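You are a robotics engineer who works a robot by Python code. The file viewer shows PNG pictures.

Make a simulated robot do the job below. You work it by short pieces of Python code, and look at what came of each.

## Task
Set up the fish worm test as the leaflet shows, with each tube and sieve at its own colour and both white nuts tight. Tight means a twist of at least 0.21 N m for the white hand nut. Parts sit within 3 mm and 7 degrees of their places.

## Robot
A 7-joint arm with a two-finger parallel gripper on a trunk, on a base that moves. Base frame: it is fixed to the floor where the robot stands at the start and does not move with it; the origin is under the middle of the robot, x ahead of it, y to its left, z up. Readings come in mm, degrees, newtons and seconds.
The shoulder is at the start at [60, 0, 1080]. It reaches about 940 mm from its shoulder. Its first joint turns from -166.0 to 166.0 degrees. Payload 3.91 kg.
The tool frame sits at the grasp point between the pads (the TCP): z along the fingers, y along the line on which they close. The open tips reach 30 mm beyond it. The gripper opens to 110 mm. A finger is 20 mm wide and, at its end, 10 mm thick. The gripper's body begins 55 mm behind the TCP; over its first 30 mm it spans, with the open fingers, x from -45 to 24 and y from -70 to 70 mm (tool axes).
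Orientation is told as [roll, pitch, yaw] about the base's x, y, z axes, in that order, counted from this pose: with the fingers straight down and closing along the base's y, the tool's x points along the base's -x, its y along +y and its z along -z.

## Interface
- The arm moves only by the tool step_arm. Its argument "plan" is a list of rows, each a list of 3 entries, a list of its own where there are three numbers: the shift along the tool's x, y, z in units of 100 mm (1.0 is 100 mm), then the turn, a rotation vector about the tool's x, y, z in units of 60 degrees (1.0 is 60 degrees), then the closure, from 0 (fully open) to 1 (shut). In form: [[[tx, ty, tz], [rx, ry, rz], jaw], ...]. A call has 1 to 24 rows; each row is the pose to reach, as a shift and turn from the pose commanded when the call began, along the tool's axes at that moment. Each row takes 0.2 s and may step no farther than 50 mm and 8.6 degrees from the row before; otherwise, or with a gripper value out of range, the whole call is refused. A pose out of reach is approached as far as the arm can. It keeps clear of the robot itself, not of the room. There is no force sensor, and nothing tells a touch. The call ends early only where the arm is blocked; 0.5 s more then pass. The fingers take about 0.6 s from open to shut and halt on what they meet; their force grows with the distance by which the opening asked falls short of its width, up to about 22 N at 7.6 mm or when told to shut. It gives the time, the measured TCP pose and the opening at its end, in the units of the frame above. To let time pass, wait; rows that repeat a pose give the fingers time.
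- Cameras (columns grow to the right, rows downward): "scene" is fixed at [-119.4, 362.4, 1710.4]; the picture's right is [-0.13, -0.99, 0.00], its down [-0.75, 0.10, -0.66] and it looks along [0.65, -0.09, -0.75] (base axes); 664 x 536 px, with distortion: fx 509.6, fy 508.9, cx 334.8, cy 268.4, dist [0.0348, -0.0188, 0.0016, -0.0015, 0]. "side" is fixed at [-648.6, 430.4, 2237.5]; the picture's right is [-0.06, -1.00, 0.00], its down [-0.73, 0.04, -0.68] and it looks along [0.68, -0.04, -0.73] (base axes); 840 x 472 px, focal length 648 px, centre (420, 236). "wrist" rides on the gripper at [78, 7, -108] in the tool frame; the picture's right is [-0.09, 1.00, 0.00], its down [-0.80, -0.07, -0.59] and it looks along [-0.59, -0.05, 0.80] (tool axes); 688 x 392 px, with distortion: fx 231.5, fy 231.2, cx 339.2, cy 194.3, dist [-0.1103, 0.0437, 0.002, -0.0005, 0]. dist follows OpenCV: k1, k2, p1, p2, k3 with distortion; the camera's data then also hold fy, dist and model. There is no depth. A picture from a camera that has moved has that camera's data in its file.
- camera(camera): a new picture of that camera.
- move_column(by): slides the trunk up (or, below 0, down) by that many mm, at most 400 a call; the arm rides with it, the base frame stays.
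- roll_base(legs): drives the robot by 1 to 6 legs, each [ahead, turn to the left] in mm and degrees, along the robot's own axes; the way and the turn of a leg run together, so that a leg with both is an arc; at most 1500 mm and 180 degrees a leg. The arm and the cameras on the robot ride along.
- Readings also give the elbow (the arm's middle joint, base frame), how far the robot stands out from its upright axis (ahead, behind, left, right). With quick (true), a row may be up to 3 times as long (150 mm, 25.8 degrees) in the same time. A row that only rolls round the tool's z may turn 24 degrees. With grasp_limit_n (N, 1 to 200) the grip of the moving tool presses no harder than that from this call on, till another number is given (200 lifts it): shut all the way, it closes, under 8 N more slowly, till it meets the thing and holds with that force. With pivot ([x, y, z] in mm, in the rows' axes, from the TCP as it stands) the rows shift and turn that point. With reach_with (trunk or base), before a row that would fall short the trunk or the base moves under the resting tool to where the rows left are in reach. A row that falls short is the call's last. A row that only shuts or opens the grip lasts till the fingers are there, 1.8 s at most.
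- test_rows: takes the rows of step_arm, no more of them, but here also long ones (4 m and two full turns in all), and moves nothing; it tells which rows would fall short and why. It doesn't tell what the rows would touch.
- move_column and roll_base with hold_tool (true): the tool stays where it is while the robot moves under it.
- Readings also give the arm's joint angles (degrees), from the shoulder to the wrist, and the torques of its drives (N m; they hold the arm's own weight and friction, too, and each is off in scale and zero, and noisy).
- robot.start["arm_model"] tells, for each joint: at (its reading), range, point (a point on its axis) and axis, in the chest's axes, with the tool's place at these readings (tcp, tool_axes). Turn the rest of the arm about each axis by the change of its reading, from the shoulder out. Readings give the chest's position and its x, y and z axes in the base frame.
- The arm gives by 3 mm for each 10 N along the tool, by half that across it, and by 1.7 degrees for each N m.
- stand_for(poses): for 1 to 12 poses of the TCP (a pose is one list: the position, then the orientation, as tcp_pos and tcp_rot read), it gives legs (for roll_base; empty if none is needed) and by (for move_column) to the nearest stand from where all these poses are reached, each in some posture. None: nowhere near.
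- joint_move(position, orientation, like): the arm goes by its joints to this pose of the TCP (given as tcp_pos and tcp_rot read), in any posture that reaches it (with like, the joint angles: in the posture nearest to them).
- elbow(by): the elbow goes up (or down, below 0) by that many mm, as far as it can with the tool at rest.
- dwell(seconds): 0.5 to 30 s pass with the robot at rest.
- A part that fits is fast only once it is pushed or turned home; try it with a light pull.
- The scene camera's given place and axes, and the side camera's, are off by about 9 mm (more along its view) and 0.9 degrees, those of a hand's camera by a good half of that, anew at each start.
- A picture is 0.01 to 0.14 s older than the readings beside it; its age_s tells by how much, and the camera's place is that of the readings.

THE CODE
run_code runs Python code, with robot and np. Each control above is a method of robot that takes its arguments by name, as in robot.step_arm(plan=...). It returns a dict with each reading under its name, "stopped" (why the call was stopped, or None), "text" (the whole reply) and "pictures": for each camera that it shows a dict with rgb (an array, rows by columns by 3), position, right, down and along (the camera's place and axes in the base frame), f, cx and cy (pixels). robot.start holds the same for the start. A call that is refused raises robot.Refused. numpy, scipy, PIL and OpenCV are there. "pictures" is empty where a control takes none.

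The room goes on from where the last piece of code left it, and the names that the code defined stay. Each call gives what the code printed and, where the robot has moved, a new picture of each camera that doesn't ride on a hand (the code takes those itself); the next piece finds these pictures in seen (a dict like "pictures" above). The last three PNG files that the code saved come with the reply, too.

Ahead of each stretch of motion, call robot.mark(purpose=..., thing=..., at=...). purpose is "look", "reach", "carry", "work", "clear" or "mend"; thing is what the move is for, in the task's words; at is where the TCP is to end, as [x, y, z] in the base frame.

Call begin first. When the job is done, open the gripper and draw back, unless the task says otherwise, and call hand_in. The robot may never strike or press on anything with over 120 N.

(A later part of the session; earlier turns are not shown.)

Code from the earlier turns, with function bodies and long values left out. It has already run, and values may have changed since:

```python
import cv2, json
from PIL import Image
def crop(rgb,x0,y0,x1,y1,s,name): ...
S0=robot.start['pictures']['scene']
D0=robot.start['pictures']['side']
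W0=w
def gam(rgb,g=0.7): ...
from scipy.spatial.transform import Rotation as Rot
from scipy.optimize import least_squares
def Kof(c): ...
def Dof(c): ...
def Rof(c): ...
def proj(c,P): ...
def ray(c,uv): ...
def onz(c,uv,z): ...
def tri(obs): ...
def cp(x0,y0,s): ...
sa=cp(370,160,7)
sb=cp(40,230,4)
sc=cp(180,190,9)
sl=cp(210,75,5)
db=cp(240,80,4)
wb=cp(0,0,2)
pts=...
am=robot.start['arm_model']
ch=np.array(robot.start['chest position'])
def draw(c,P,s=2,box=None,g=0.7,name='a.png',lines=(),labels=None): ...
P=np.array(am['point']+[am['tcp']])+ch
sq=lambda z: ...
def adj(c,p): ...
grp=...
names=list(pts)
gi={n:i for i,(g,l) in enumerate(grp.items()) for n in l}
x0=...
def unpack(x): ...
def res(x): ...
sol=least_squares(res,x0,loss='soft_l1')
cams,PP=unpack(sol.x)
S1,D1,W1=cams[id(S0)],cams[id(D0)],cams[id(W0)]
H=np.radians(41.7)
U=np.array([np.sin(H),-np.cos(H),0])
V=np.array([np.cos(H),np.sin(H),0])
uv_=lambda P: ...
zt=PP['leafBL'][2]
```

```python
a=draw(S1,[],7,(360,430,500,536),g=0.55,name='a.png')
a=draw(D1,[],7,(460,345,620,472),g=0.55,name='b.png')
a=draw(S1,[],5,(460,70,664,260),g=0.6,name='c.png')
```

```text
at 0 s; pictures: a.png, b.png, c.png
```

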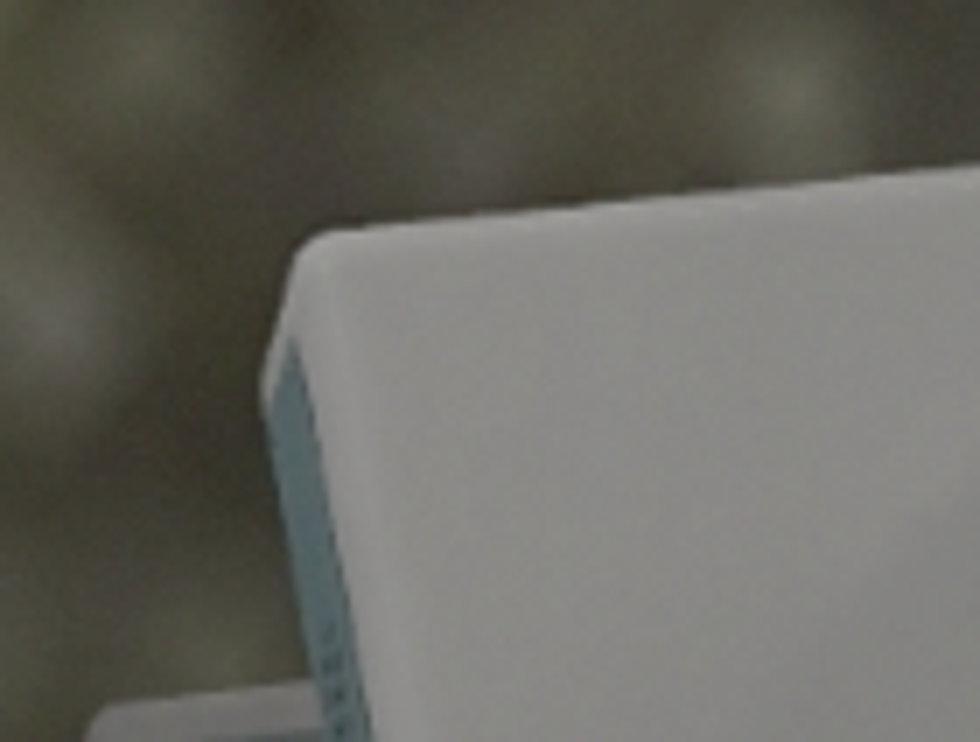

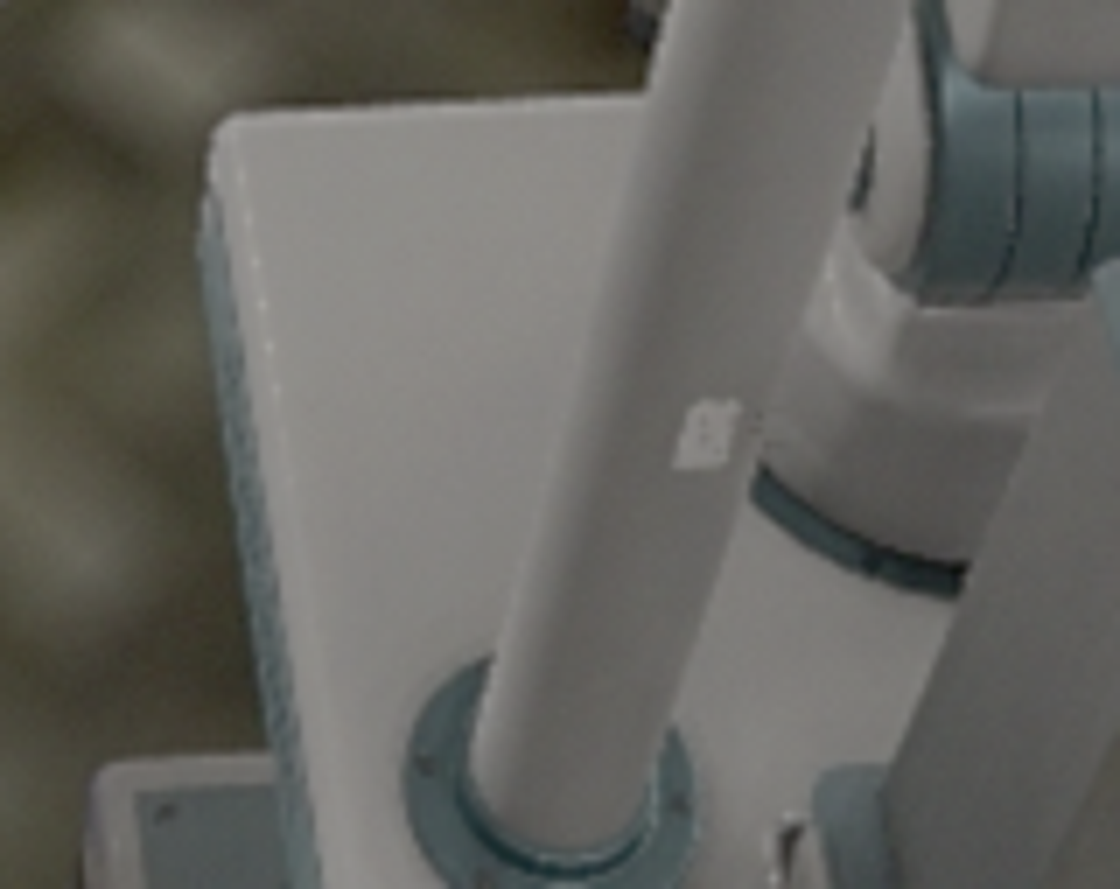

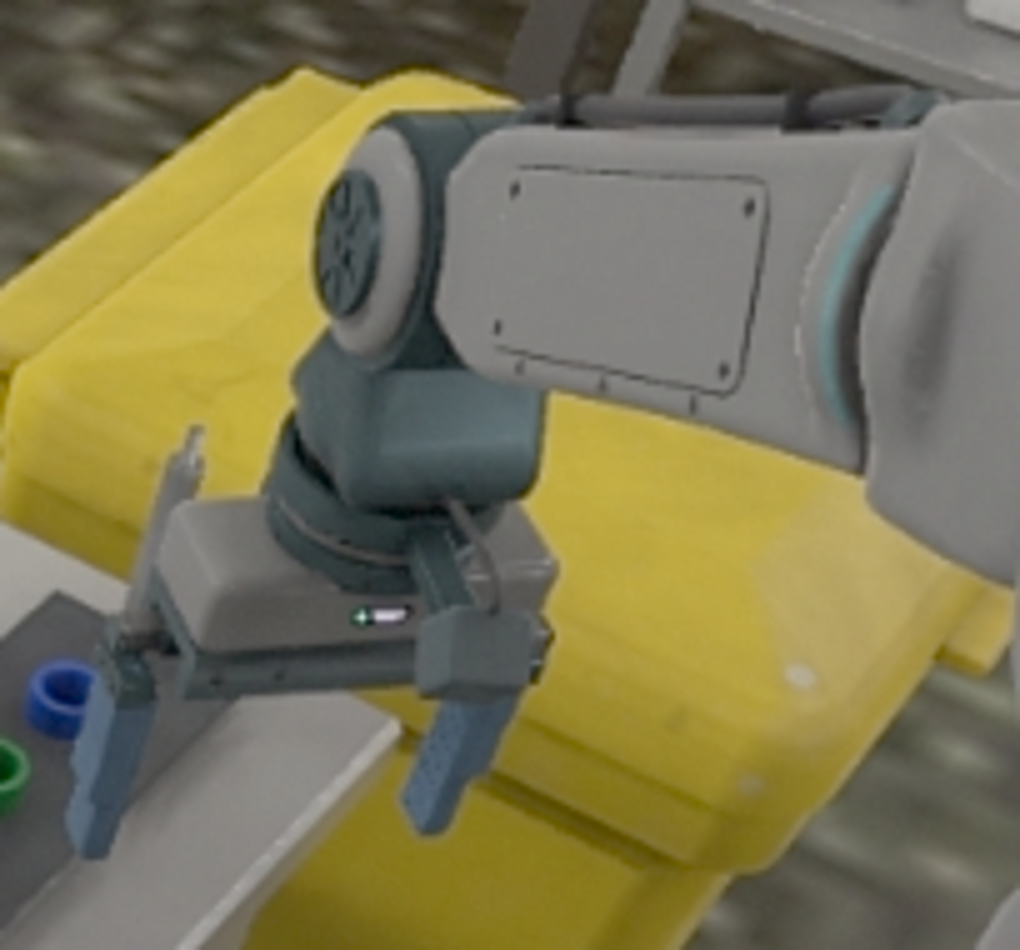

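```python
def XY(u,v,z): return u*U+v*V+np.array([0,0,z])
VIEWS=[]
ST={}
def upd(r):
    for k in ('tcp_pos','tcp_rot','finger_gap','joint angles','joint torques','elbow','chest position','chest axes','robot x, y, heading','clock'):
        if k in r: ST[k]=r[k]
    return r
upd(robot.start)
VIEWS.append(dict(W0,tcp=np.array(ST['tcp_pos']),rot=np.array(ST['tcp_rot']),gap=ST['finger_gap'],tag='start'))
def snap(tag=''):
    r=robot.camera(camera='wrist'); c=r['pictures']['wrist']
    c=dict(c,tcp=np.array(ST['tcp_pos']),rot=np.array(ST['tcp_rot']),gap=ST['finger_gap'],tag=tag)
    VIEWS.append(c); return len(VIEWS)-1
robot.mark(purpose='reach',thing='tubes',at=[555,330,1105])
r=upd(robot.roll_base(legs=[[105,0],[85,41.7]]))
print(r['text'])
i=snap('standA')
draw(VIEWS[i],[],2,name='w.png')
print({a:b for a,b in VIEWS[i].items() if a!='rgb'})
```

```text
clock: 3.2
tcp_pos: [557.7, 337.3, 1105.5]
tcp_rot: [0.1, 0.0, 41.9]
finger_gap: 110.2
joint angles: [1.2, 9.7, -1.8, 109.5, 0.3, 60.8, -3.1]
joint torques: [0.13, -9.03, -0.82, -4.55, 0.11, 0.05, -0.03]
elbow: [305.8, 133.7, 1451.0]
trunk travel left (down, up): [-525.0, 85.0]
robot x, y, heading: [182.0, 30.9, 41.8]
stands out: [530.0, 254.0, 258.0, 258.0]
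chest position: [183.6, 28.9, 1079.3]
chest axes: [[0.7442, 0.668, 0.0001], [-0.668, 0.7442, 0.0], [-0.0001, 0.0, 1.0]]
{'position': array([ 495.3,  291.5, 1215.1]), 'right': array([-0.6,  0.8, -0. ]), 'down': array([0.6, 0.5, 0.6]), 'along': array([ 0.5,  0.4, -0.8]), 'f': 231.5, 'cx': 339.2, 'cy': 194.3, 'fy': 231.2, 'dist': array([-0.1,  0. ,  0. , -0. ,  0. ]), 'model': 'radial', 'age_s': 0.095, 'tcp': array([ 557.7,  337.3, 1105.5]), 'rot': array([ 0.1,  0. , 41.9]), 'gap': 110.2, 'tag': 'standA'}
at 3 s; pictures: scene, side, w.png
```

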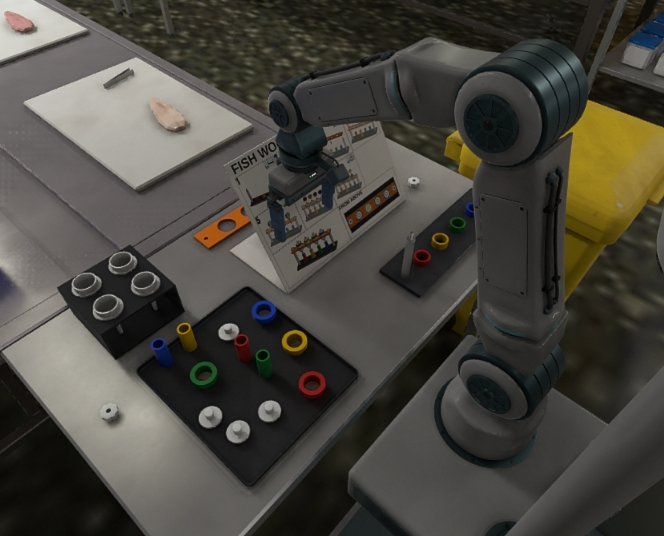

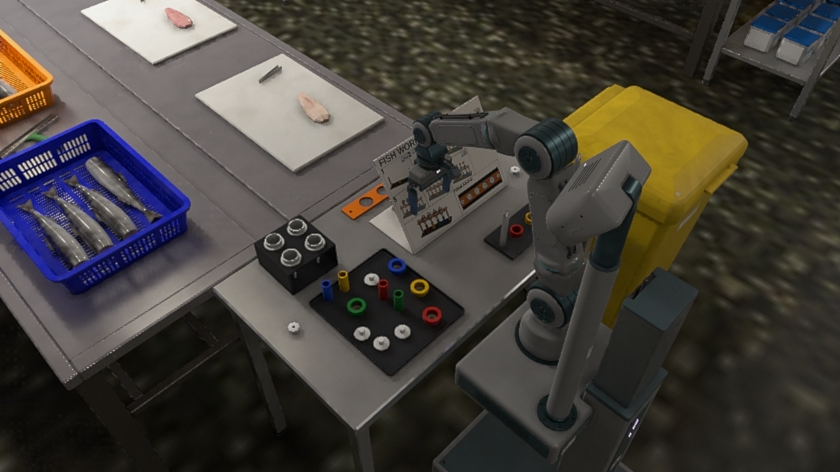

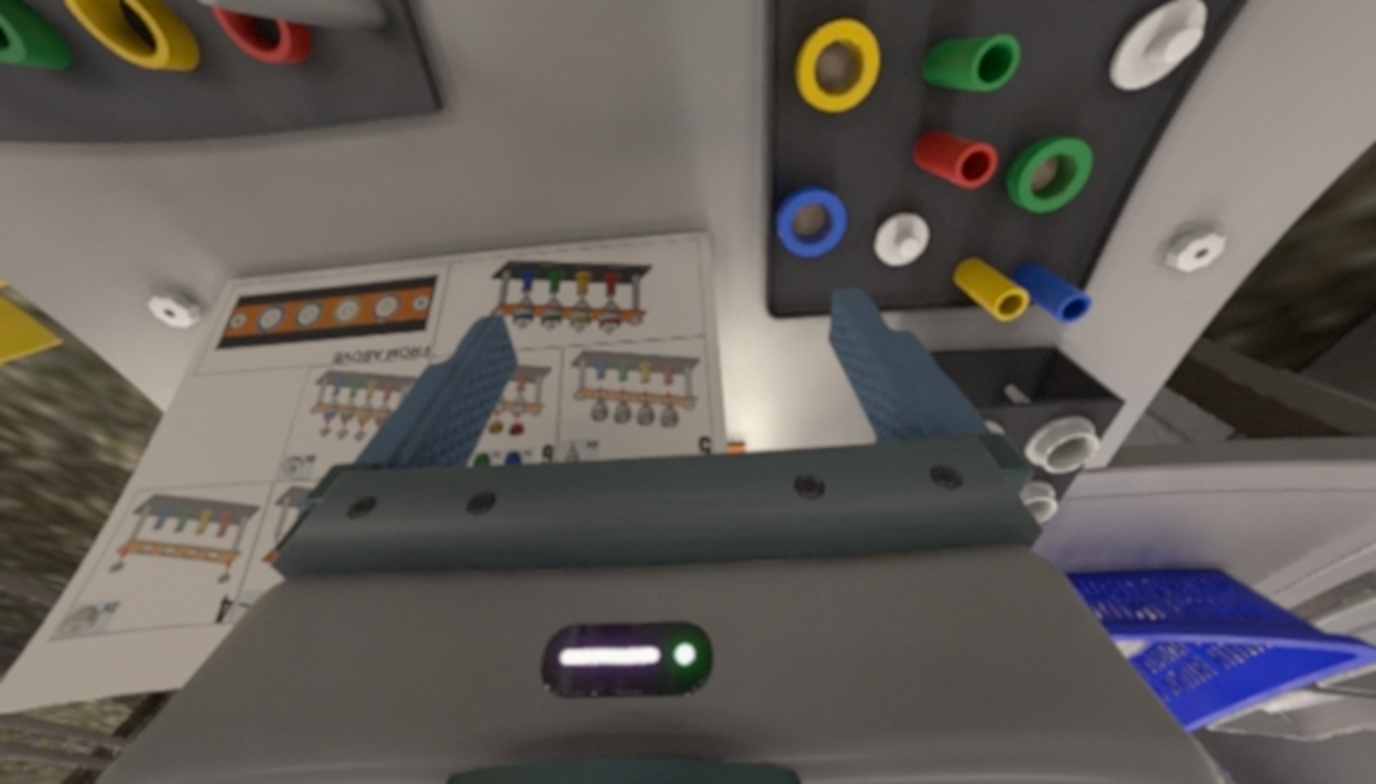

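```python
SA=dict(seen['scene']); DA=dict(seen['side'])
W=VIEWS[1]
draw(W,[],5,(370,0,630,200),name='a.png')
draw(W,[],5,(0,0,260,200),name='b.png')
draw(SA,[],4,(330,310,640,536),g=0.6,name='c.png')
```

```text
at 3 s; pictures: a.png, b.png, c.png
```

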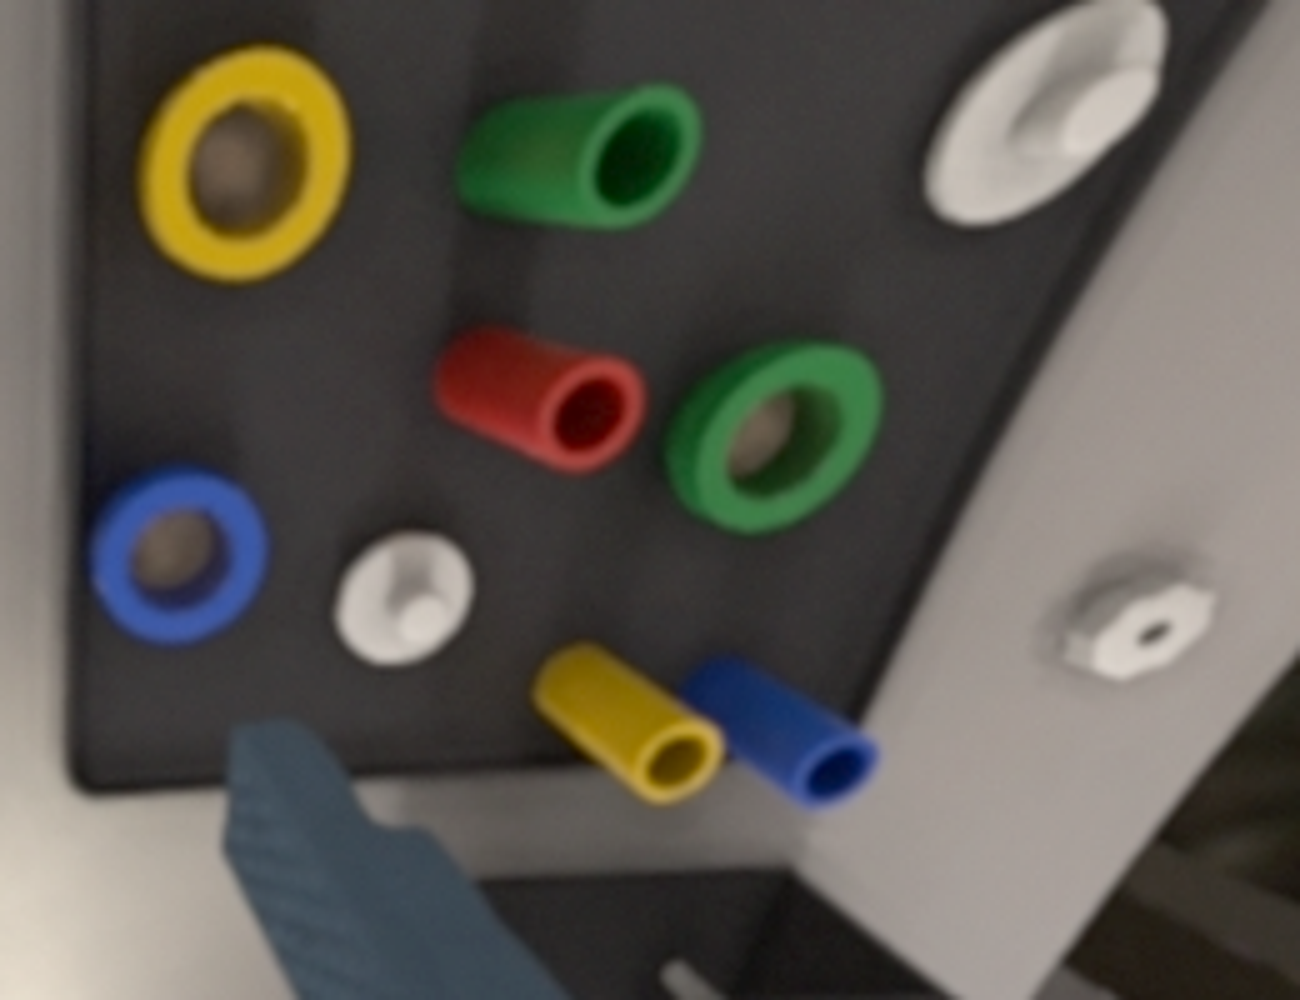

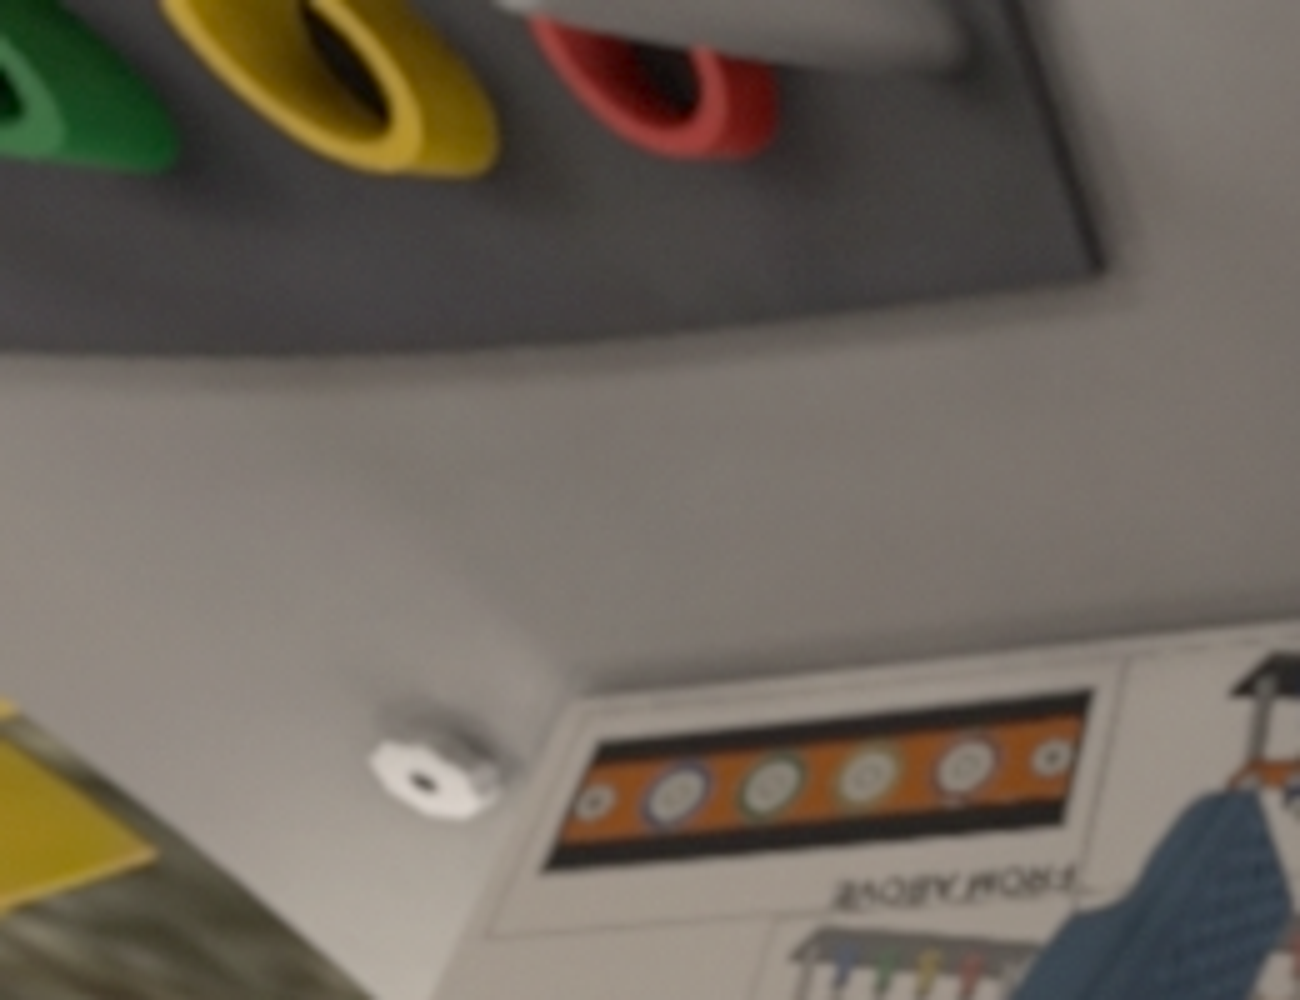

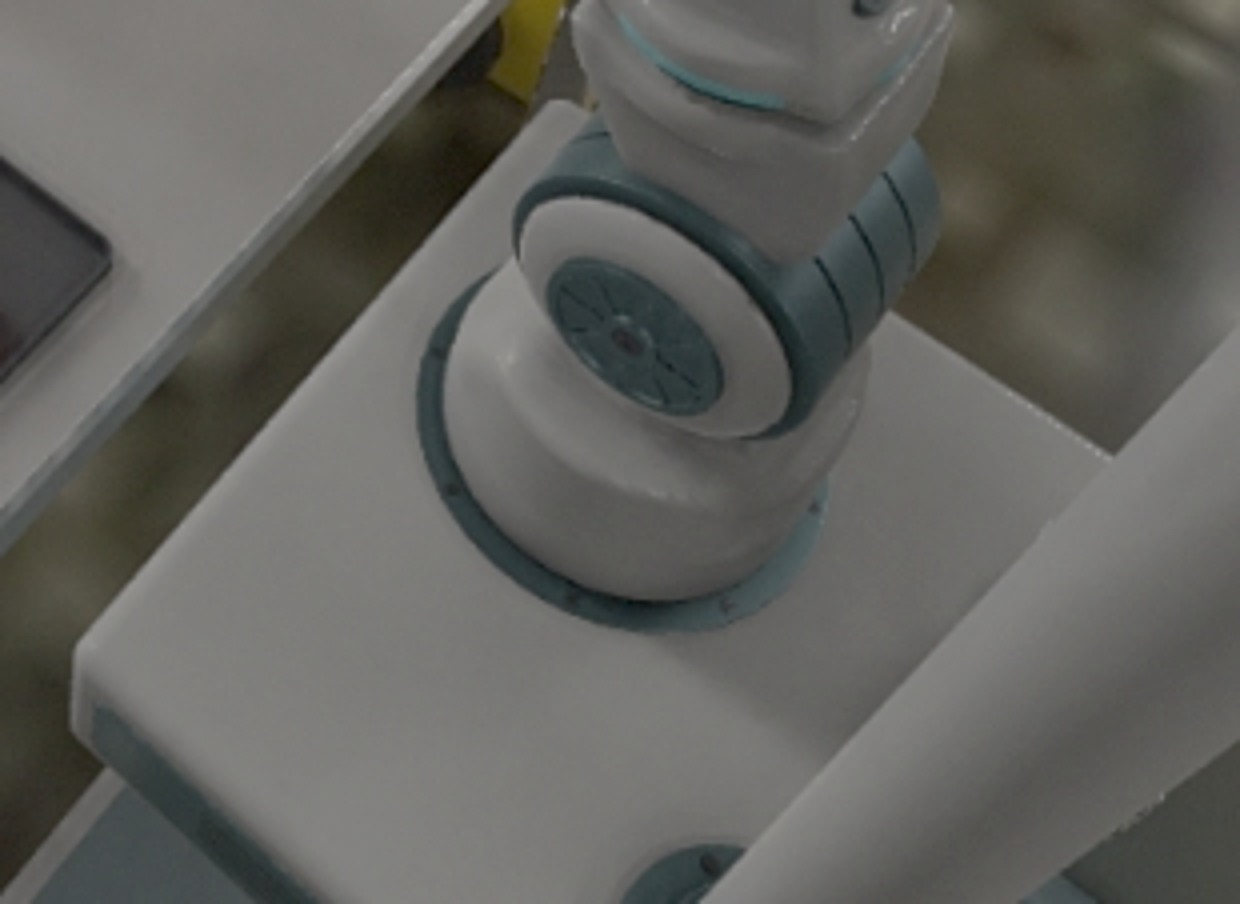

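```python
R0=np.diag([-1.,1,-1])
def Rtool(rot): return Rot.from_euler('xyz',rot,degrees=True).as_matrix()@R0
def rpy(R): return Rot.from_matrix(R@R0).as_euler('xyz',degrees=True)
def mount_of(v):
    Rt=Rtool(v['rot']); return Rt.T@(v['position']-v['tcp']), Rof(v)@Rt
with np.printoptions(precision=4):
    for v in VIEWS: print(*mount_of(v))
wa=cp(370,0,5); wc=cp(0,0,5)
OBS=[]  # (view key, point name, uv, sigma)
key={id(S0):'S',id(D0):'D',id(W0):0}
for n,o in pts.items():
    for c,uv in o: OBS.append((key[id(c)],n,uv,1.5 if (n[:4] in('tray','leaf') or (n=='svB' and c is W0)) else 0.5))
for n,uv in dict(svY=wa(246,163),svB=wa(181,554),svG=wa(785,440),tubeG=wa(640,158),tubeR=wa(591,412),tubeY=wa(676,761),tubeB=wa(837,769),lid1=wa(423,619),lid4=wa(1110,110),nut1=wa(1153,633),nut2=wc(423,781),baseC1=wc(1097,268)).items():
    OBS.append((1,n,uv,0.5))
OBS+= [(1,'leafBL',wb(708,232),1.5),(1,'leafBR',wc(575,695),1.5),(1,'trayN',wa(72,792),1.5),(1,'f3',wb(1066,449),1.)]
def wcam(v,m,dp=None):
    # m: mount error (tool axes), dp: error of this view's reading
    d=dict(v); Rt=Rtool(v['rot']); R=Rof(v)@Rt@Rot.from_rotvec(np.radians(m[3:6])).as_matrix().T@Rt.T
    d['position']=v['position']+Rt@m[:3]
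    if dp is not None:
        d['position']=d['position']+dp[:3]; R=R@Rot.from_rotvec(np.radians(dp[3:6])).as_matrix().T
    d['right'],d['down'],d['along']=R; return d
n_=len(names); ng=len(grp)
def unpack(x):
    cams={'S':adj(S0,x[:6]),'D':adj(D0,x[6:12])}
    o=18+2*n_+ng
    for i in range(2): cams[i]=wcam(VIEWS[i],x[12:18],x[o+6*i:o+6*i+6])
    xy=x[18:18+2*n_].reshape(-1,2); z=x[18+2*n_:o]
    return cams,{n:np.r_[xy[i],z[gi[n]]] for i,n in enumerate(names)}
sa2=cp(0,0,1)
def res(x):
    cams,Pp=unpack(x); r=[x[0:3]/6,x[3:6]/.55,x[6:9]/6,x[9:12]/.55,x[12:15]/3,x[15:18]/.3]
    r.append(x[-12:]/np.array([.7,.7,.7,.1,.1,.1]*2))
    for k,n,uv,s in OBS: r.append((proj(cams[k],Pp[n])[0]-uv)/s)
    r.append([(Pp['baseC1'][2]-Pp['leafBL'][2]-7)/3,(Pp['trayN'][2]-Pp['leafBL'][2]-8)/4])
    r.append((proj(cams['S'],[485.8,-20.5+60,1075.1])[0]-sa(757,560))/1.5)
    r.append((proj(cams['S'],[485.8,-20.5-60,1075.1])[0]-sa(1222,520))/1.5)
    return np.concatenate(r)
x0=np.r_[sol.x[:12],np.zeros(6),sol.x[18:],np.zeros(12)]
sol2=least_squares(res,x0,loss='soft_l1'); cams,PP=unpack(sol2.x)
print(np.round(sol2.x[:18],2).tolist(),np.round(sol2.x[-12:],2).tolist(),sol2.cost)
for n in names: print(n,PP[n],uv_(PP[n]),[ (k,np.round(proj(cams[k],PP[n])[0]-uv,1).tolist()) for k,m,uv,s in OBS if m==n])
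S1,D1=cams['S'],cams['D']
dk=cp(330,310,4)
for z in (860,880,900,920):
    f=lambda uv:uv_(onz(S1,uv,z)-np.array([182.8,29.9,0]))
    print(z,'L',f(dk(76,645)),'R',f(dk(548,98)),'L0',onz(S1,(403,464),z))
for z in (800,820,840,860): print(z,uv_(onz(S1,dk(73,730),z)-np.array([182.8,29.9,0])))
for uv in (dk(0,515),dk(480,5)): print(uv_(onz(S1,uv,PP['leafBL'][2])))
```

```text
[  78.7    6.5 -109.6] [[-0.0874  0.9962 -0.0007]
 [-0.8    -0.0706 -0.5959]
 [-0.5936 -0.0515  0.8031]]
[  77.0318    7.7746 -109.5866] [[-0.0884  0.9961  0.0019]
 [-0.8011 -0.07   -0.5944]
 [-0.592  -0.0541  0.8041]]
[3.79, -2.27, -0.19, -0.39, -0.16, 1.25, -1.38, 5.37, 2.82, 0.12, 0.14, -0.07, -0.98, 2.59, -1.79, -0.01, -0.27, -0.36] [0.09, 0.35, 0.21, 0.06, -0.02, 0.01, 0.11, -0.19, -0.12, -0.04, -0.04, 0.02] 27.7317560536073
sockR [626.1  80.6 882.7] [356.3 521.  882.7] [('S', [-0.2, 0.0]), ('D', [0.4, 0.1]), (0, [0.0, 0.1])]
sockY [673.7  27.3 882.7] [427.8 521.2 882.7] [('S', [-0.1, 0.2]), ('D', [0.2, 0.3]), (0, [0.1, 0.4])]
sockG [722.5 -26.5 882.7] [500.5 521.8 882.7] [('S', [0.2, 0.0]), (0, [0.1, 0.1])]
baseC1 [612.8 176.2 861.5] [276.1 574.8 861.5] [('S', [-0.3, -0.0]), ('D', [-0.4, -0.0]), (0, [-0.2, -2.0]), (1, [-0.3, 0.2])]
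baseC2 [534.5 103.7 861.5] [278.2 468.1 861.5] [('S', [0.3, -0.8]), ('D', [0.0, 0.3]), (0, [0.2, -0.1])]
post1top [591.2 124.  993. ] [300.7 523.9 993. ] [('S', [-0.0, 0.2]), ('D', [0.0, -0.4])]
nut2 [905.4  38.3 868.6] [573.7 701.5 868.6] [('S', [-0.2, -0.1]), ('D', [0.1, -0.2]), (1, [0.0, -0.2])]
nut1 [333.4 703.8 868.6] [-303.7  717.1  868.6] [('S', [-0.1, -0.1]), ('D', [-0.1, -0.0]), (1, [-0.0, -0.2])]
tubeB [430.3 618.6 918.6] [-175.6  732.8  918.6] [('S', [0.1, 0.1]), ('D', [0.1, 0.4]), (1, [-0.0, 0.3])]
tubeY [460.5 575.9 918.6] [-123.6  726.9  918.6] [('S', [0.1, -0.1]), ('D', [-0.0, 0.2]), (1, [0.1, 0.1])]
tubeR [422.8 469.4 918.6] [-69.2 627.9 918.6] [('S', [0.1, -0.1]), ('D', [0.0, 0.5]), (1, [0.0, 0.1])]
tubeG [386.1 431.2 918.6] [-65.1 575.1 918.6] [('S', [0.1, -0.2]), ('D', [-0.1, 0.1]), (1, [0.0, -0.0])]
svB [514.4 430.6 880.9] [ 20.7 670.5 880.9] [('S', [0.3, 0.3]), ('D', [0.2, 0.1]), (0, [0.5, 1.3]), (1, [0.1, 0.3])]
svY [435.1 372.5 880.9] [ 11.3 572.6 880.9] [('S', [0.3, 0.1]), ('D', [0.3, 0.1]), (1, [0.2, 0.3])]
svR [341.6 346.8 880.9] [-31.7 485.8 880.9] [('S', [-0.1, 0.1]), ('D', [0.1, -0.1])]
svG [382.1 542.  880.9] [-150.5  645.9  880.9] [('S', [-0.0, -0.1]), ('D', [-0.1, 0.1]), (1, [-0.0, -0.1])]
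lid1 [480.3 502.2 880.3] [-55.5 692.7 880.3] [('S', [-0.4, -0.6]), ('D', [0.1, -1.5]), (1, [0.1, -0.8])]
lid2 [303.1 425.4 880.3] [-116.   509.4  880.3] [('S', [0.1, 0.3]), ('D', [-0.2, -1.1])]
lid3 [271.3 479.6 880.3] [-177.6  521.6  880.3] [('S', [0.0, 0.3]), ('D', [-0.0, -0.9])]
lid4 [303.2 528.7 880.3] [-193.1  578.1  880.3] [('S', [-0.6, 0.4]), ('D', [-0.2, -0.5]), (1, [-0.5, -0.5])]
f1 [614.6 702.5 954.6] [-115.6  926.2  954.6] [('S', [0.0, -0.2]), ('D', [-0.1, 0.4])]
f2 [555.7 650.3 954.6] [-115.9  847.5  954.6] [('S', [0.1, -0.1]), ('D', [-0.1, 0.2])]
f3 [505.  711.2 954.6] [-195.1  850.2  954.6] [('S', [0.1, 0.2]), ('D', [0.0, 0.0]), (1, [0.1, 1.5])]
f4 [564.2 762.  954.6] [-193.7  928.1  954.6] [('S', [-0.0, -0.0]), ('D', [0.0, 0.0])]
barhole [745.7 561.8 867.6] [ 76.6 930.5 867.6] [('S', [-0.1, 0.1]), ('D', [0.1, -0.1])]
barbig [785.3 515.7 867.6] [137.3 929.4 867.6] [('S', [-0.1, 0.1]), ('D', [0.1, -0.1])]
barc1 [757.3 590.3 867.6] [ 63.  958.1 867.6] [('S', [0.1, 0.1]), ('D', [-0.1, -0.1])]
barc2 [714.1 552.9 867.6] [ 62.2 900.9 867.6] [('S', [0.0, -0.2]), ('D', [-0.0, 0.3])]
leafTL [ 687.3  481.3 1112.5] [  97.9  833.4 1112.5] [('S', [-0.1, -0.1]), ('D', [0.2, 0.1])]
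leafTR [ 966.   167.3 1112.5] [ 517.7  832.5 1112.5] [('S', [-0.0, 0.1]), ('D', [0.0, -0.2])]
leafBL [571.9 382.1 854.8] [ 95.2 681.1 854.8] [('S', [-0.3, -0.0]), ('D', [-0.0, 0.7]), (0, [-0.4, 0.7]), (1, [0.5, -0.3])]
leafBR [848.4  69.  854.8] [512.8 679.4 854.8] [('S', [0.2, -0.5]), ('D', [-0.4, -0.5]), (1, [0.2, -0.5])]
leafFoot [712.7 508.5 854.8] [ 94.4 870.4 854.8] [('S', [0.1, 0.3]), ('D', [-0.1, -0.3])]
trayN [595.2 466.8 862. ] [ 47.4 754.9 862. ] [('S', [0.3, 0.2]), ('D', [-0.6, -0.4]), (0, [0.3, 0.9]), (1, [0.0, -0.9])]
trayE [361.9 259.6 862. ] [ 46.9 442.9 862. ] [('S', [-0.3, -0.3]), ('D', [0.3, 0.5])]
trayS [179.7 461.2 862. ] [-224.8  440.9  862. ] [('S', [0.2, -0.2]), ('D', [-0.3, 0.4])]
trayW [411.4 669.2 862. ] [-225.9  752.3  862. ] [('S', [0.3, -0.1]), ('D', [-0.5, 0.3])]
860 L [-198.7  181.3  860. ] R [162.2 183.3 860. ] L0 [187.6 207.9 860. ]
880 L [-204.5  176.9  880. ] R [147.9 178.9 880. ] L0 [180.4 211.5 880. ]
900 L [-210.3  172.6  900. ] R [133.6 174.5 900. ] L0 [173.3 215.1 900. ]
920 L [-216.1  168.3  920. ] R [119.3 170.1 920. ] L0 [166.2 218.6 920. ]
800 [-208.9  171.9  800. ]
820 [-214.1  168.   820. ]
840 [-219.3  164.2  840. ]
860 [-224.5  160.4  860. ]
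[-78.6 399.  854.8]
[291.  398.4 854.8]
at 3 s; pictures: none, as the robot has not moved
```

```python
from scipy.spatial.transform import Slerp
HD=41.7
def RT(phi,tilt=0.,roll=0.):
    # phi: yaw against the table; tilt>0: fingers lean away from the camera side
    return Rot.from_euler('z',HD+phi,degrees=True).as_matrix()@Rot.from_euler('y',-tilt,degrees=True).as_matrix()@Rot.from_euler('x',roll,degrees=True).as_matrix()@R0
CMD={'p':np.array(ST['tcp_pos'],float),'R':Rtool([0,0,41.85]),'gap':110.}
LOG=[]
def jaw(g): return float(np.clip(1-g/110.,0,1))
def mkpath(wps,vmax=42.,wmax=7.8,blend=40.,slow_end=1.,nmin=2):
    P=[CMD['p']]+[np.array(w[0],float) for w in wps]; Rs=[CMD['R']]; G=[CMD['gap']]
    for w in wps:
        Rs.append(w[1] if len(w)>1 and w[1] is not None else Rs[-1]); G.append(w[2] if len(w)>2 and w[2] is not None else G[-1])
    n=len(P)-1; t=np.linspace(0,n,400*n+1); P=np.array(P)
    pos=np.stack([np.interp(t,np.arange(n+1),P[:,k]) for k in range(3)],1)
    for i in range(1,n):
        l0=np.linalg.norm(P[i]-P[i-1]); l1=np.linalg.norm(P[i+1]-P[i])
        if min(l0,l1)<1e-6: continue
        b=min(blend,.5*l0,.5*l1); a0=i-b/l0; a1=i+b/l1
        A=P[i]+(P[i-1]-P[i])*b/l0; B=P[i]+(P[i+1]-P[i])*b/l1
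        m=(t>a0)&(t<a1); s=np.where(t[m]<i,.5*(t[m]-a0)/(i-a0),.5+.5*(t[m]-i)/(a1-i))[:,None]
        pos[m]=(1-s)**2*A+2*s*(1-s)*P[i]+s*s*B
    rot=Slerp(np.arange(n+1),Rot.from_matrix(Rs))(t); gap=np.interp(t,np.arange(n+1),G)
    dl=np.linalg.norm(np.diff(pos,axis=0),axis=1); da=np.degrees((rot[:-1].inv()*rot[1:]).magnitude())
    c=np.r_[0,np.cumsum(np.maximum(dl/vmax,da/wmax)+1e-9)]; C=c[-1]
    N=max(nmin,int(np.ceil(C)))
    while True:
        k=np.arange(N)+.5; w=np.minimum(1,np.minimum(k/1.2+.05,(N-k)/(1.2*slow_end)+.05)); st=w/w.sum()*C
        if st.max()<=1.02: break
        N+=1
    idx=np.clip(np.searchsorted(c,np.cumsum(st)),0,len(t)-1); idx[-1]=len(t)-1
    return [(pos[i],rot[int(i)].as_matrix(),gap[i]) for i in idx]
def rows_of(path):
    return [[(CMD['R'].T@(p-CMD['p'])/100).tolist(),(Rot.from_matrix(CMD['R'].T@R).as_rotvec(degrees=True)/60).tolist(),jaw(g)] for p,R,g in path]
def run(path,quiet=False,**kw):
    while path:
        part,path=path[:24],path[24:]
        r=upd(robot.step_arm(plan=rows_of(part),**kw))
        CMD['p'],CMD['R'],CMD['gap']=np.array(part[-1][0]),part[-1][1],part[-1][2]
        e=np.array(r['tcp_pos'])-CMD['p']; ea=Rot.from_matrix(Rtool(r['tcp_rot'])@CMD['R'].T).as_rotvec(degrees=True)
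        LOG.append(dict(cmd=CMD['p'].copy(),R=CMD['R'],e=e,ea=ea,q=r['joint angles'],tq=r['joint torques'],gap=r['finger_gap']))
        if not quiet or r['stopped']: print('rows',len(part),'t',r['clock'],'uvz',uv_(np.array(r['tcp_pos'])),'err',uv_(e),np.round(ea,2).tolist(),'gap',r['finger_gap'],'q',r['joint angles'],'tq',r['joint torques'],'chestz',r['chest position'][2])
        if r['stopped']:
            print('STOPPED',r['text']); raise RuntimeError('stopped')
    return r
def go(wps,quiet=False,lim=None,**kw):
    return run(mkpath(wps,**kw),quiet,**({} if lim is None else {'grasp_limit_n':lim}))
def test(wps,**kw):
    path=mkpath(wps,**kw)
    if len(path)>24: path=[path[i] for i in np.linspace(0,len(path)-1,24).round().astype(int)]
    r=robot.test_rows(plan=rows_of(path)); print(r['text'])
def grip(g,lim=None,quiet=False):
    return run([(CMD['p'],CMD['R'],g)],quiet,**({} if lim is None else {'grasp_limit_n':lim}))
def mark(p,thing,at): robot.mark(purpose=p,thing=thing,at=[round(float(a),1) for a in at])
_snap=snap
def snap(tag=''):
    i=_snap(tag); VIEWS[i].update(cmd=CMD['p'].copy(),cmdR=CMD['R'].copy(),q=np.array(ST['joint angles']),chest=np.array(ST['chest position'])); return i
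tg=PP['tubeR'].copy()
wps=[(np.r_[tg[:2],975],RT(10),48)]
test(wps)
mark('reach','red tube',np.r_[tg[:2],928])
go(wps)
i=snap('aboveR')
draw(wcam(VIEWS[i],sol2.x[12:18]),[PP[n] for n in names],2,name='w.png')
with np.printoptions(precision=4): print(*mount_of(VIEWS[i]))
```

```text
every row is in reach
rows 7 t 5.1 uvz [-70.2 627.  975.4] err [-0.9 -0.9  0.4] [-0.4, -0.19, 0.0] gap 47.9 q [-17.2, 23.2, 6.3, 114.9, -4.2, 42.4, 16.3] tq [0.12, -11.04, -0.28, -3.93, 0.11, 0.14, 0.02] chestz 1079.3
[  76.2658    7.2238 -109.5876] [[-0.0888  0.996  -0.0005]
 [-0.8002 -0.0716 -0.5954]
 [-0.5931 -0.0525  0.8034]]
at 5 s; pictures: scene, side, w.png
```

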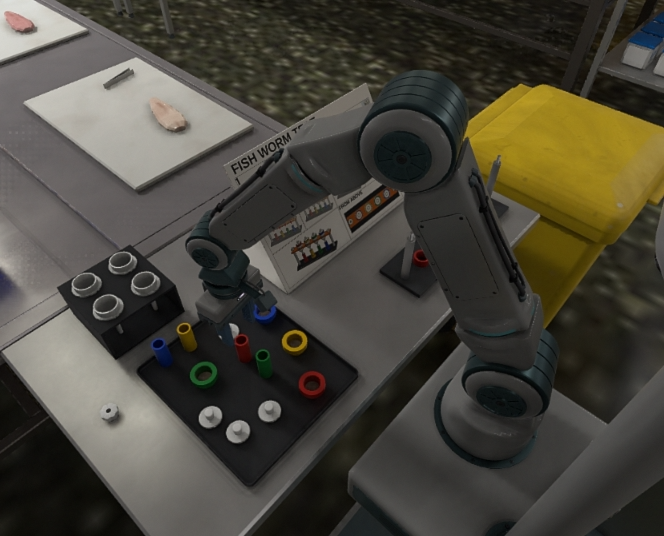

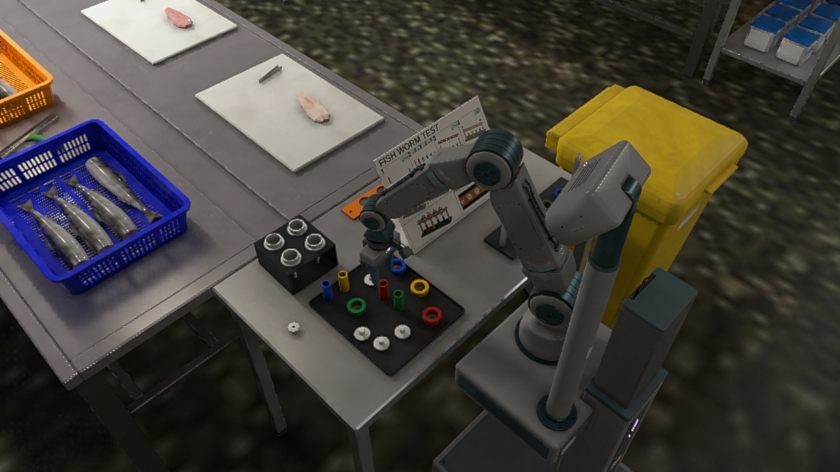

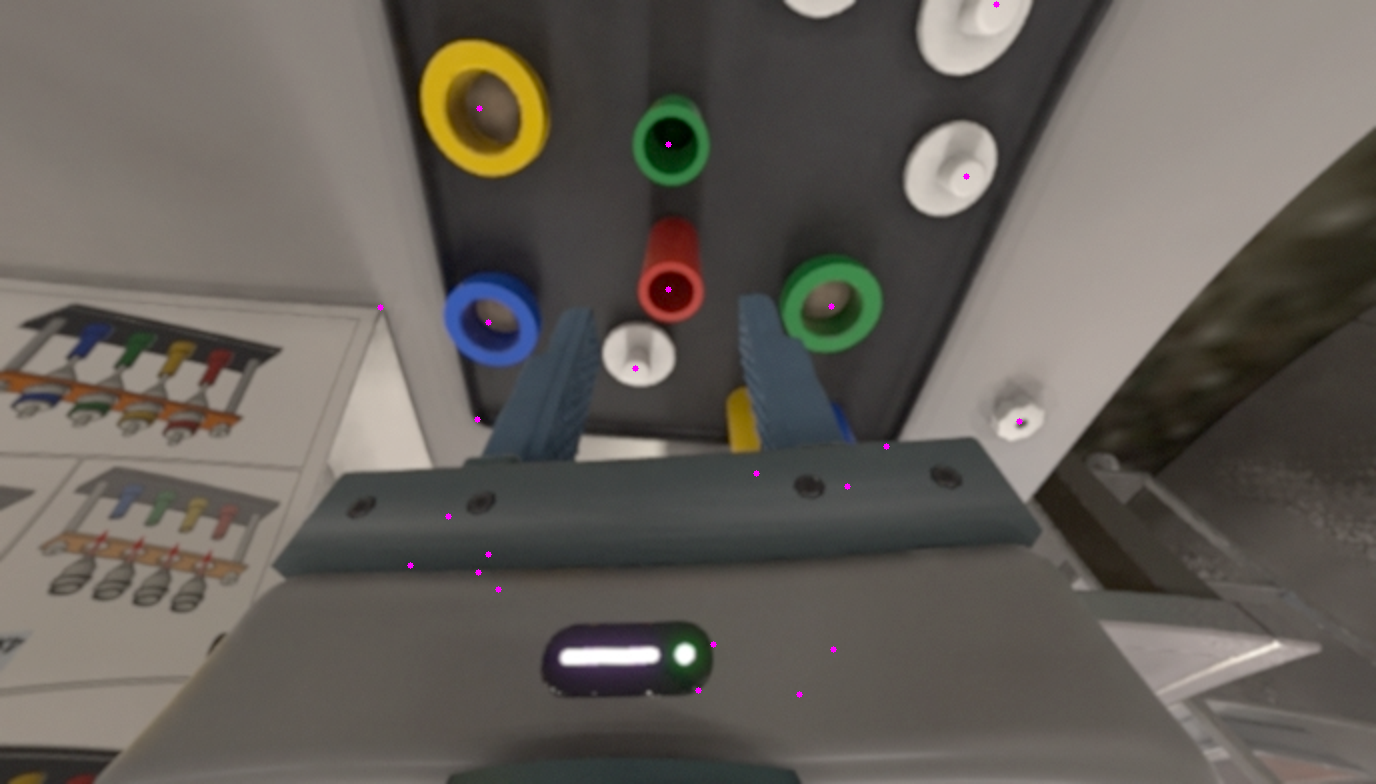

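```python
from scipy.ndimage import map_coordinates, gaussian_filter
X={}; PRI={}
def par(n,v,s=None,m=None):
    X[n]=np.atleast_1d(np.array(v,float)).copy()
    if s is not None: PRI[n]=(X[n].copy() if m is None else np.atleast_1d(np.array(m,float)),np.broadcast_to(np.array(s,float),X[n].shape).copy())
par('S',sol2.x[:6],[6]*3+[.55]*3,np.zeros(6)); par('D',sol2.x[6:12],[6]*3+[.55]*3,np.zeros(6)); par('m',sol2.x[12:18],[3]*3+[.35]*3,np.zeros(6))
NOM={}
def nominal():
    ms=[mount_of(v) for v in VIEWS]
    NOM['t']=np.mean([m[0] for m in ms],0); NOM['R']=Rot.from_matrix([m[1] for m in ms]).mean().as_matrix()
    for i,v in enumerate(VIEWS):
        Ra=Rtool(v['rot']); Rb=Rof(v).T@NOM['R']; R=Rot.from_matrix([Ra,Rb]).mean().as_matrix()
        v['Rt']=R; v['pt']=.5*(v['tcp']+v['position']-R@NOM['t'])
        if 'v%d'%i not in X: par('v%d'%i,np.zeros(6),[.5]*3+[.06]*3)
def rv(a): return cv2.Rodrigues(np.radians(np.array(a,float)))[0]
def toolpose(k,X=X):
    v=VIEWS[k]; d=X['v%d'%k]; return v['pt']+d[:3], rv(d[3:])@v['Rt']
WI=dict(f=W0['f'],fy=W0['fy'],cx=W0['cx'],cy=W0['cy'],dist=W0['dist'])
def camtool(X=X):
    c=dict(WI); c['position']=NOM['t']+X['m'][:3]; c['R']=NOM['R']@rv(X['m'][3:]).T; return c
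_Rof=Rof
def Rof(c): return c['R'] if 'R' in c else _Rof(c)
FIX={'S':dict(S0,R=_Rof(S0)),'D':dict(D0,R=_Rof(D0))}
def cam(k,X=X):
    if isinstance(k,str):
        b=FIX[k]; c=dict(b); p=X[k[0]]; c['position']=b['position']+p[:3]; c['R']=b['R']@rv(p[3:]).T; return c
    c=camtool(X); p,R=toolpose(k,X); c['position']=p+R@c['position']; c['R']=c['R']@R.T; c['rgb']=VIEWS[k]['rgb']; return c
def camdeps(k): return [k[0]] if isinstance(k,str) else ['m','v%d'%k]
def addfix(name,pic): FIX[name]=dict(FIX[name[0]],rgb=pic['rgb'])
BL={}  # name -> (deps, fun)
def obs_pt(k,xy,z,uv,s=.5):
    uv=np.array(uv,float)
    BL[('p',k,xy,z)]=(camdeps(k)+[xy,z],lambda X:(proj(cam(k,X),np.r_[X[xy],X[z]])[0]-uv)/s)
def solve(it=8,free=None,verbose=True):
    ns=[n for n in X if free is None or n in free]; off={}; o=0
    for n in ns: off[n]=o; o+=len(X[n])
    for _ in range(it):
        A=np.eye(o)*1e-6; g=np.zeros(o); cost=0
        for n,(m,s) in PRI.items():
            if n in off:
                i=np.arange(off[n],off[n]+len(m)); A[i,i]+=1/s**2; g[i]+=(X[n]-m)/s**2
        for b in BL.values():
            deps,f=b[:2]; wt=b[2] if len(b)>2 else 1.
            dd=[d for d in dict.fromkeys(deps) if d in off]
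            if not dd: continue
            r=np.atleast_1d(f(X)); w=wt/(1+(r/1.5)**2); cost+=(wt*2.25*np.log1p((r/1.5)**2)).sum(); J=[];I=[]
            for d in dd:
                for j in range(len(X[d])):
                    X[d][j]+=1e-3; J.append((f(X)-r)/1e-3); X[d][j]-=1e-3; I.append(off[d]+j)
            J=np.array(J).reshape(len(I),-1); A[np.ix_(I,I)]+=(J*w)@J.T; g[I]+=(J*w)@r
        dx=-np.linalg.solve(A,g)
        for n in ns: X[n]+=dx[off[n]:off[n]+len(X[n])]
        if np.abs(dx).max()<.02: break
    C=np.sqrt(np.diag(np.linalg.inv(A)))
    global SD; SD={n:C[off[n]:off[n]+len(X[n])] for n in ns}
    if verbose: print('cost',round(cost,1),'step',round(np.abs(dx).max(),3),'mount',np.round(X['m'],2).tolist(),np.round(SD.get('m',0),2).tolist())
def show(*ns):
    for n in ns:
        v=X[n]
        if len(v)==2: print(' ',n,np.round(v,2).tolist(),'uv',np.round(uv_(np.r_[v,0])[:2],2).tolist(),'sd',np.round(SD.get(n,0),2).tolist())
        else: print(' ',n,np.round(v,2).tolist(),'sd',np.round(SD.get(n,0),2).tolist())
def circ(c,r,n=48):
    a=np.linspace(0,2*np.pi,n+1); return np.array(c)+r*np.c_[np.cos(a),np.sin(a),0*a]
def gmask(k):
    m=np.zeros((392,688),np.uint8); cv2.fillPoly(m,[np.array([[130,280],[165,230],[495,213],[525,265],[610,392],[45,392]])],1)
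    ct=camtool(); g=VIEWS[k]['gap']/2
    for s in (1,-1):
        Pn=np.array([[x,s*(g+y),z] for x in(-11,11) for y,z in((-1,31.5),(11,31.5),(-1,-55),(20,-55),(17,5))])
        cv2.fillConvexPoly(m,cv2.convexHull(proj(ct,Pn).astype(np.int32)),1)
    return m
def edges(k,pts3,ctr,pol,w=2.5,thr=4,chan=None,mask=True):
    c=cam(k); rgb=c['rgb'].astype(float); im=rgb.max(2) if chan is None else rgb@np.array(chan,float)
    p=proj(c,pts3); pin=proj(c,pts3+(ctr-pts3)*.02)
    t=np.gradient(p,axis=0); nn=np.c_[t[:,1],-t[:,0]]; nn/=np.linalg.norm(nn,axis=1)[:,None]+1e-9
    nn*=np.sign(((p-pin)*nn).sum(1))[:,None]
    s=np.arange(-w-.5,w+.51,.125); Q=p[:,None]+nn[:,None]*s[None,:,None]
    pr=map_coordinates(gaussian_filter(im,.5),[Q[...,1],Q[...,0]],order=3,mode='nearest'); gr=pol*(pr[:,8:]-pr[:,:-8]); ss=s[4:-4]
    j=gr.argmax(1); ok=(j>0)&(j<len(ss)-1)&(gr.max(1)>thr)&(p[:,0]>3)&(p[:,1]>3)&(p[:,0]<im.shape[1]-4)&(p[:,1]<im.shape[0]-4)
    ok&=((pts3-c['position'])@c['R'][2])>20
    e=p+nn*ss[j][:,None]
    if mask and not isinstance(k,str):
        m=gmask(k); ok&=m[np.clip(e[:,1],0,391).astype(int),np.clip(e[:,0],0,687).astype(int)]==0
    return e,nn,ok
EDG={}
def obs_circ(k,xy,z,r,pol,w=2.5,thr=4,side=None,chan=None,s=.35,neff=8,arc=None,mask=True,minpts=8):
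    # pol +1: brighter outside. side 'far'/'near': only that half as seen from the camera
    n=48; C=np.r_[X[xy],X[z]]; P3=circ(C,X[r][0],n)[:-1]; P3w=np.r_[P3[-1:],P3,P3[:1]]
    e,nn,ok=[a[1:-1] for a in edges(k,P3w,C,pol,w,thr,chan,mask)]
    dirs=(P3-C)/X[r][0]; d=(C-cam(k)['position'])[:2]; cs=dirs[:,:2]@d/np.linalg.norm(d)
    if side=='far': ok&=cs>-.1
    if side=='near': ok&=cs<.1
    if arc is not None: ok&=arc(dirs,e)
    BL.pop(('c',k,xy,z,r),None); EDG.pop((k,xy,z,r),None)
    if ok.sum()<minpts: return 0
    e,nn,dirs=e[ok],nn[ok],dirs[ok]; EDG[(k,xy,z,r)]=e
    BL[('c',k,xy,z,r)]=(camdeps(k)+[xy,z,r],lambda X:((proj(cam(k,X),np.r_[X[xy],X[z]]+dirs*X[r][0])-e)*nn).sum(1)/s,neff/n)
    return int(ok.sum())
def view(k,box=None,s=2,name='w.png',lines=(),P=(),g=.7,fit=True):
    c=cam(k); L=list(lines)
    if fit: L+=[circ(np.r_[X[xy],X[z]],X[r][0]) for (kk,xy,z,r) in EDG if kk==k]
    im=draw(c,P,s,box,g,None,L); b=box or (0,0)
    if fit:
        for kk,e in EDG.items():
            if kk[0]==k:
                for q in (e-np.array(b[:2])+.5)*s-.5: cv2.circle(im,tuple(np.round(q).astype(int).tolist()),1,(255,0,255),-1)
    if name: Image.fromarray(im).save(name)
    return im
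nominal()
zn={n:'z'+g for g,l in grp.items() for n in l}
for n in names: par(n,PP[n][:2]); par(zn[n],PP[n][2])
for k,n,uv,s in OBS: obs_pt(k,n,zn[n],uv,s*1.3)
BL['zb']=(['zbase','ztab','ztray'],lambda X:np.r_[(X['zbase']-X['ztab']-7)/3,(X['ztray']-X['ztab']-8)/4])
for n,uv in dict(svY=wb(481,108),svB=wb(492,321),svG=wb(833,306),tubeG=wb(671,146),tubeR=wb(671,290),lid1=wb(638,368),lid4=wb(966,178),nut1=wb(1021,423)).items(): obs_pt(2,n,zn[n],uv,.8)
solve()
par('rti',8.3);par('rto',11.3);par('rsvi',14);par('rsvo',23);par('rski',12.5);par('rsko',16.5)
def fit_tray(k,tubes='RGYB',svs='RGYB',w=2.5):
    for c in tubes: obs_circ(k,'tube'+c,'ztube','rti',1,w); obs_circ(k,'tube'+c,'ztube','rto',-1,w,side='far')
    for c in svs: obs_circ(k,'sv'+c,'zsv','rsvi',1,w,side='near'); obs_circ(k,'sv'+c,'zsv','rsvo',-1,w)
for w in (3,1.5):
    fit_tray(1,'RGYB','YBG',w); fit_tray(2,'RG','YBG',w)
    for c in 'RYG': obs_circ(0,'sock'+c,'zsock','rski',1,w); obs_circ(0,'sock'+c,'zsock','rsko',-1,w,side='far')
    solve()
show('tubeR','tubeG','ztube','rti','rto','zsv','rsvi','rsvo','zsock','rski','rsko','v0','v1','v2')
view(2,(190,0,470,200),5,'a.png'); view(1,(370,0,630,200),5,'b.png'); view(0,(310,140,450,240),8,'c.png');
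```

```text
cost 32.6 step 0.014 mount [1.38, 0.32, 0.02, 0.04, -0.08, -0.05] [2.11, 2.07, 2.79, 0.13, 0.23, 0.21]
cost 130.9 step 0.011 mount [2.28, 0.1, 0.07, 0.03, 0.04, -0.02] [2.02, 2.02, 2.77, 0.1, 0.16, 0.2]
cost 132.8 step 0.01 mount [2.3, 0.06, 0.11, 0.03, 0.03, -0.02] [2.02, 2.02, 2.77, 0.1, 0.16, 0.2]
  tubeR [422.45, 465.41] uv [-66.46, 625.02] sd [2.22, 2.02]
  tubeG [385.29, 426.83] uv [-62.38, 571.62] sd [2.11, 1.88]
  ztube [915.98] sd [3.01]
  rti [8.9] sd [0.06]
  rto [12.74] sd [0.1]
  zsv [879.49] sd [3.06]
  rsvi [15.44] sd [0.1]
  rsvo [24.37] sd [0.1]
  zsock [881.5] sd [4.2]
  rski [12.68] sd [0.22]
  rsko [19.45] sd [0.35]
  v0 [-0.03, 0.09, 0.03, 0.02, 0.0, -0.01] sd [0.49, 0.49, 0.48, 0.06, 0.06, 0.06]
  v1 [0.08, -0.13, -0.08, -0.01, -0.03, 0.02] sd [0.42, 0.42, 0.43, 0.05, 0.06, 0.05]
  v2 [-0.05, 0.03, 0.04, 0.0, 0.01, -0.01] sd [0.45, 0.44, 0.45, 0.06, 0.06, 0.05]
at 5 s; pictures: a.png, b.png, c.png
```

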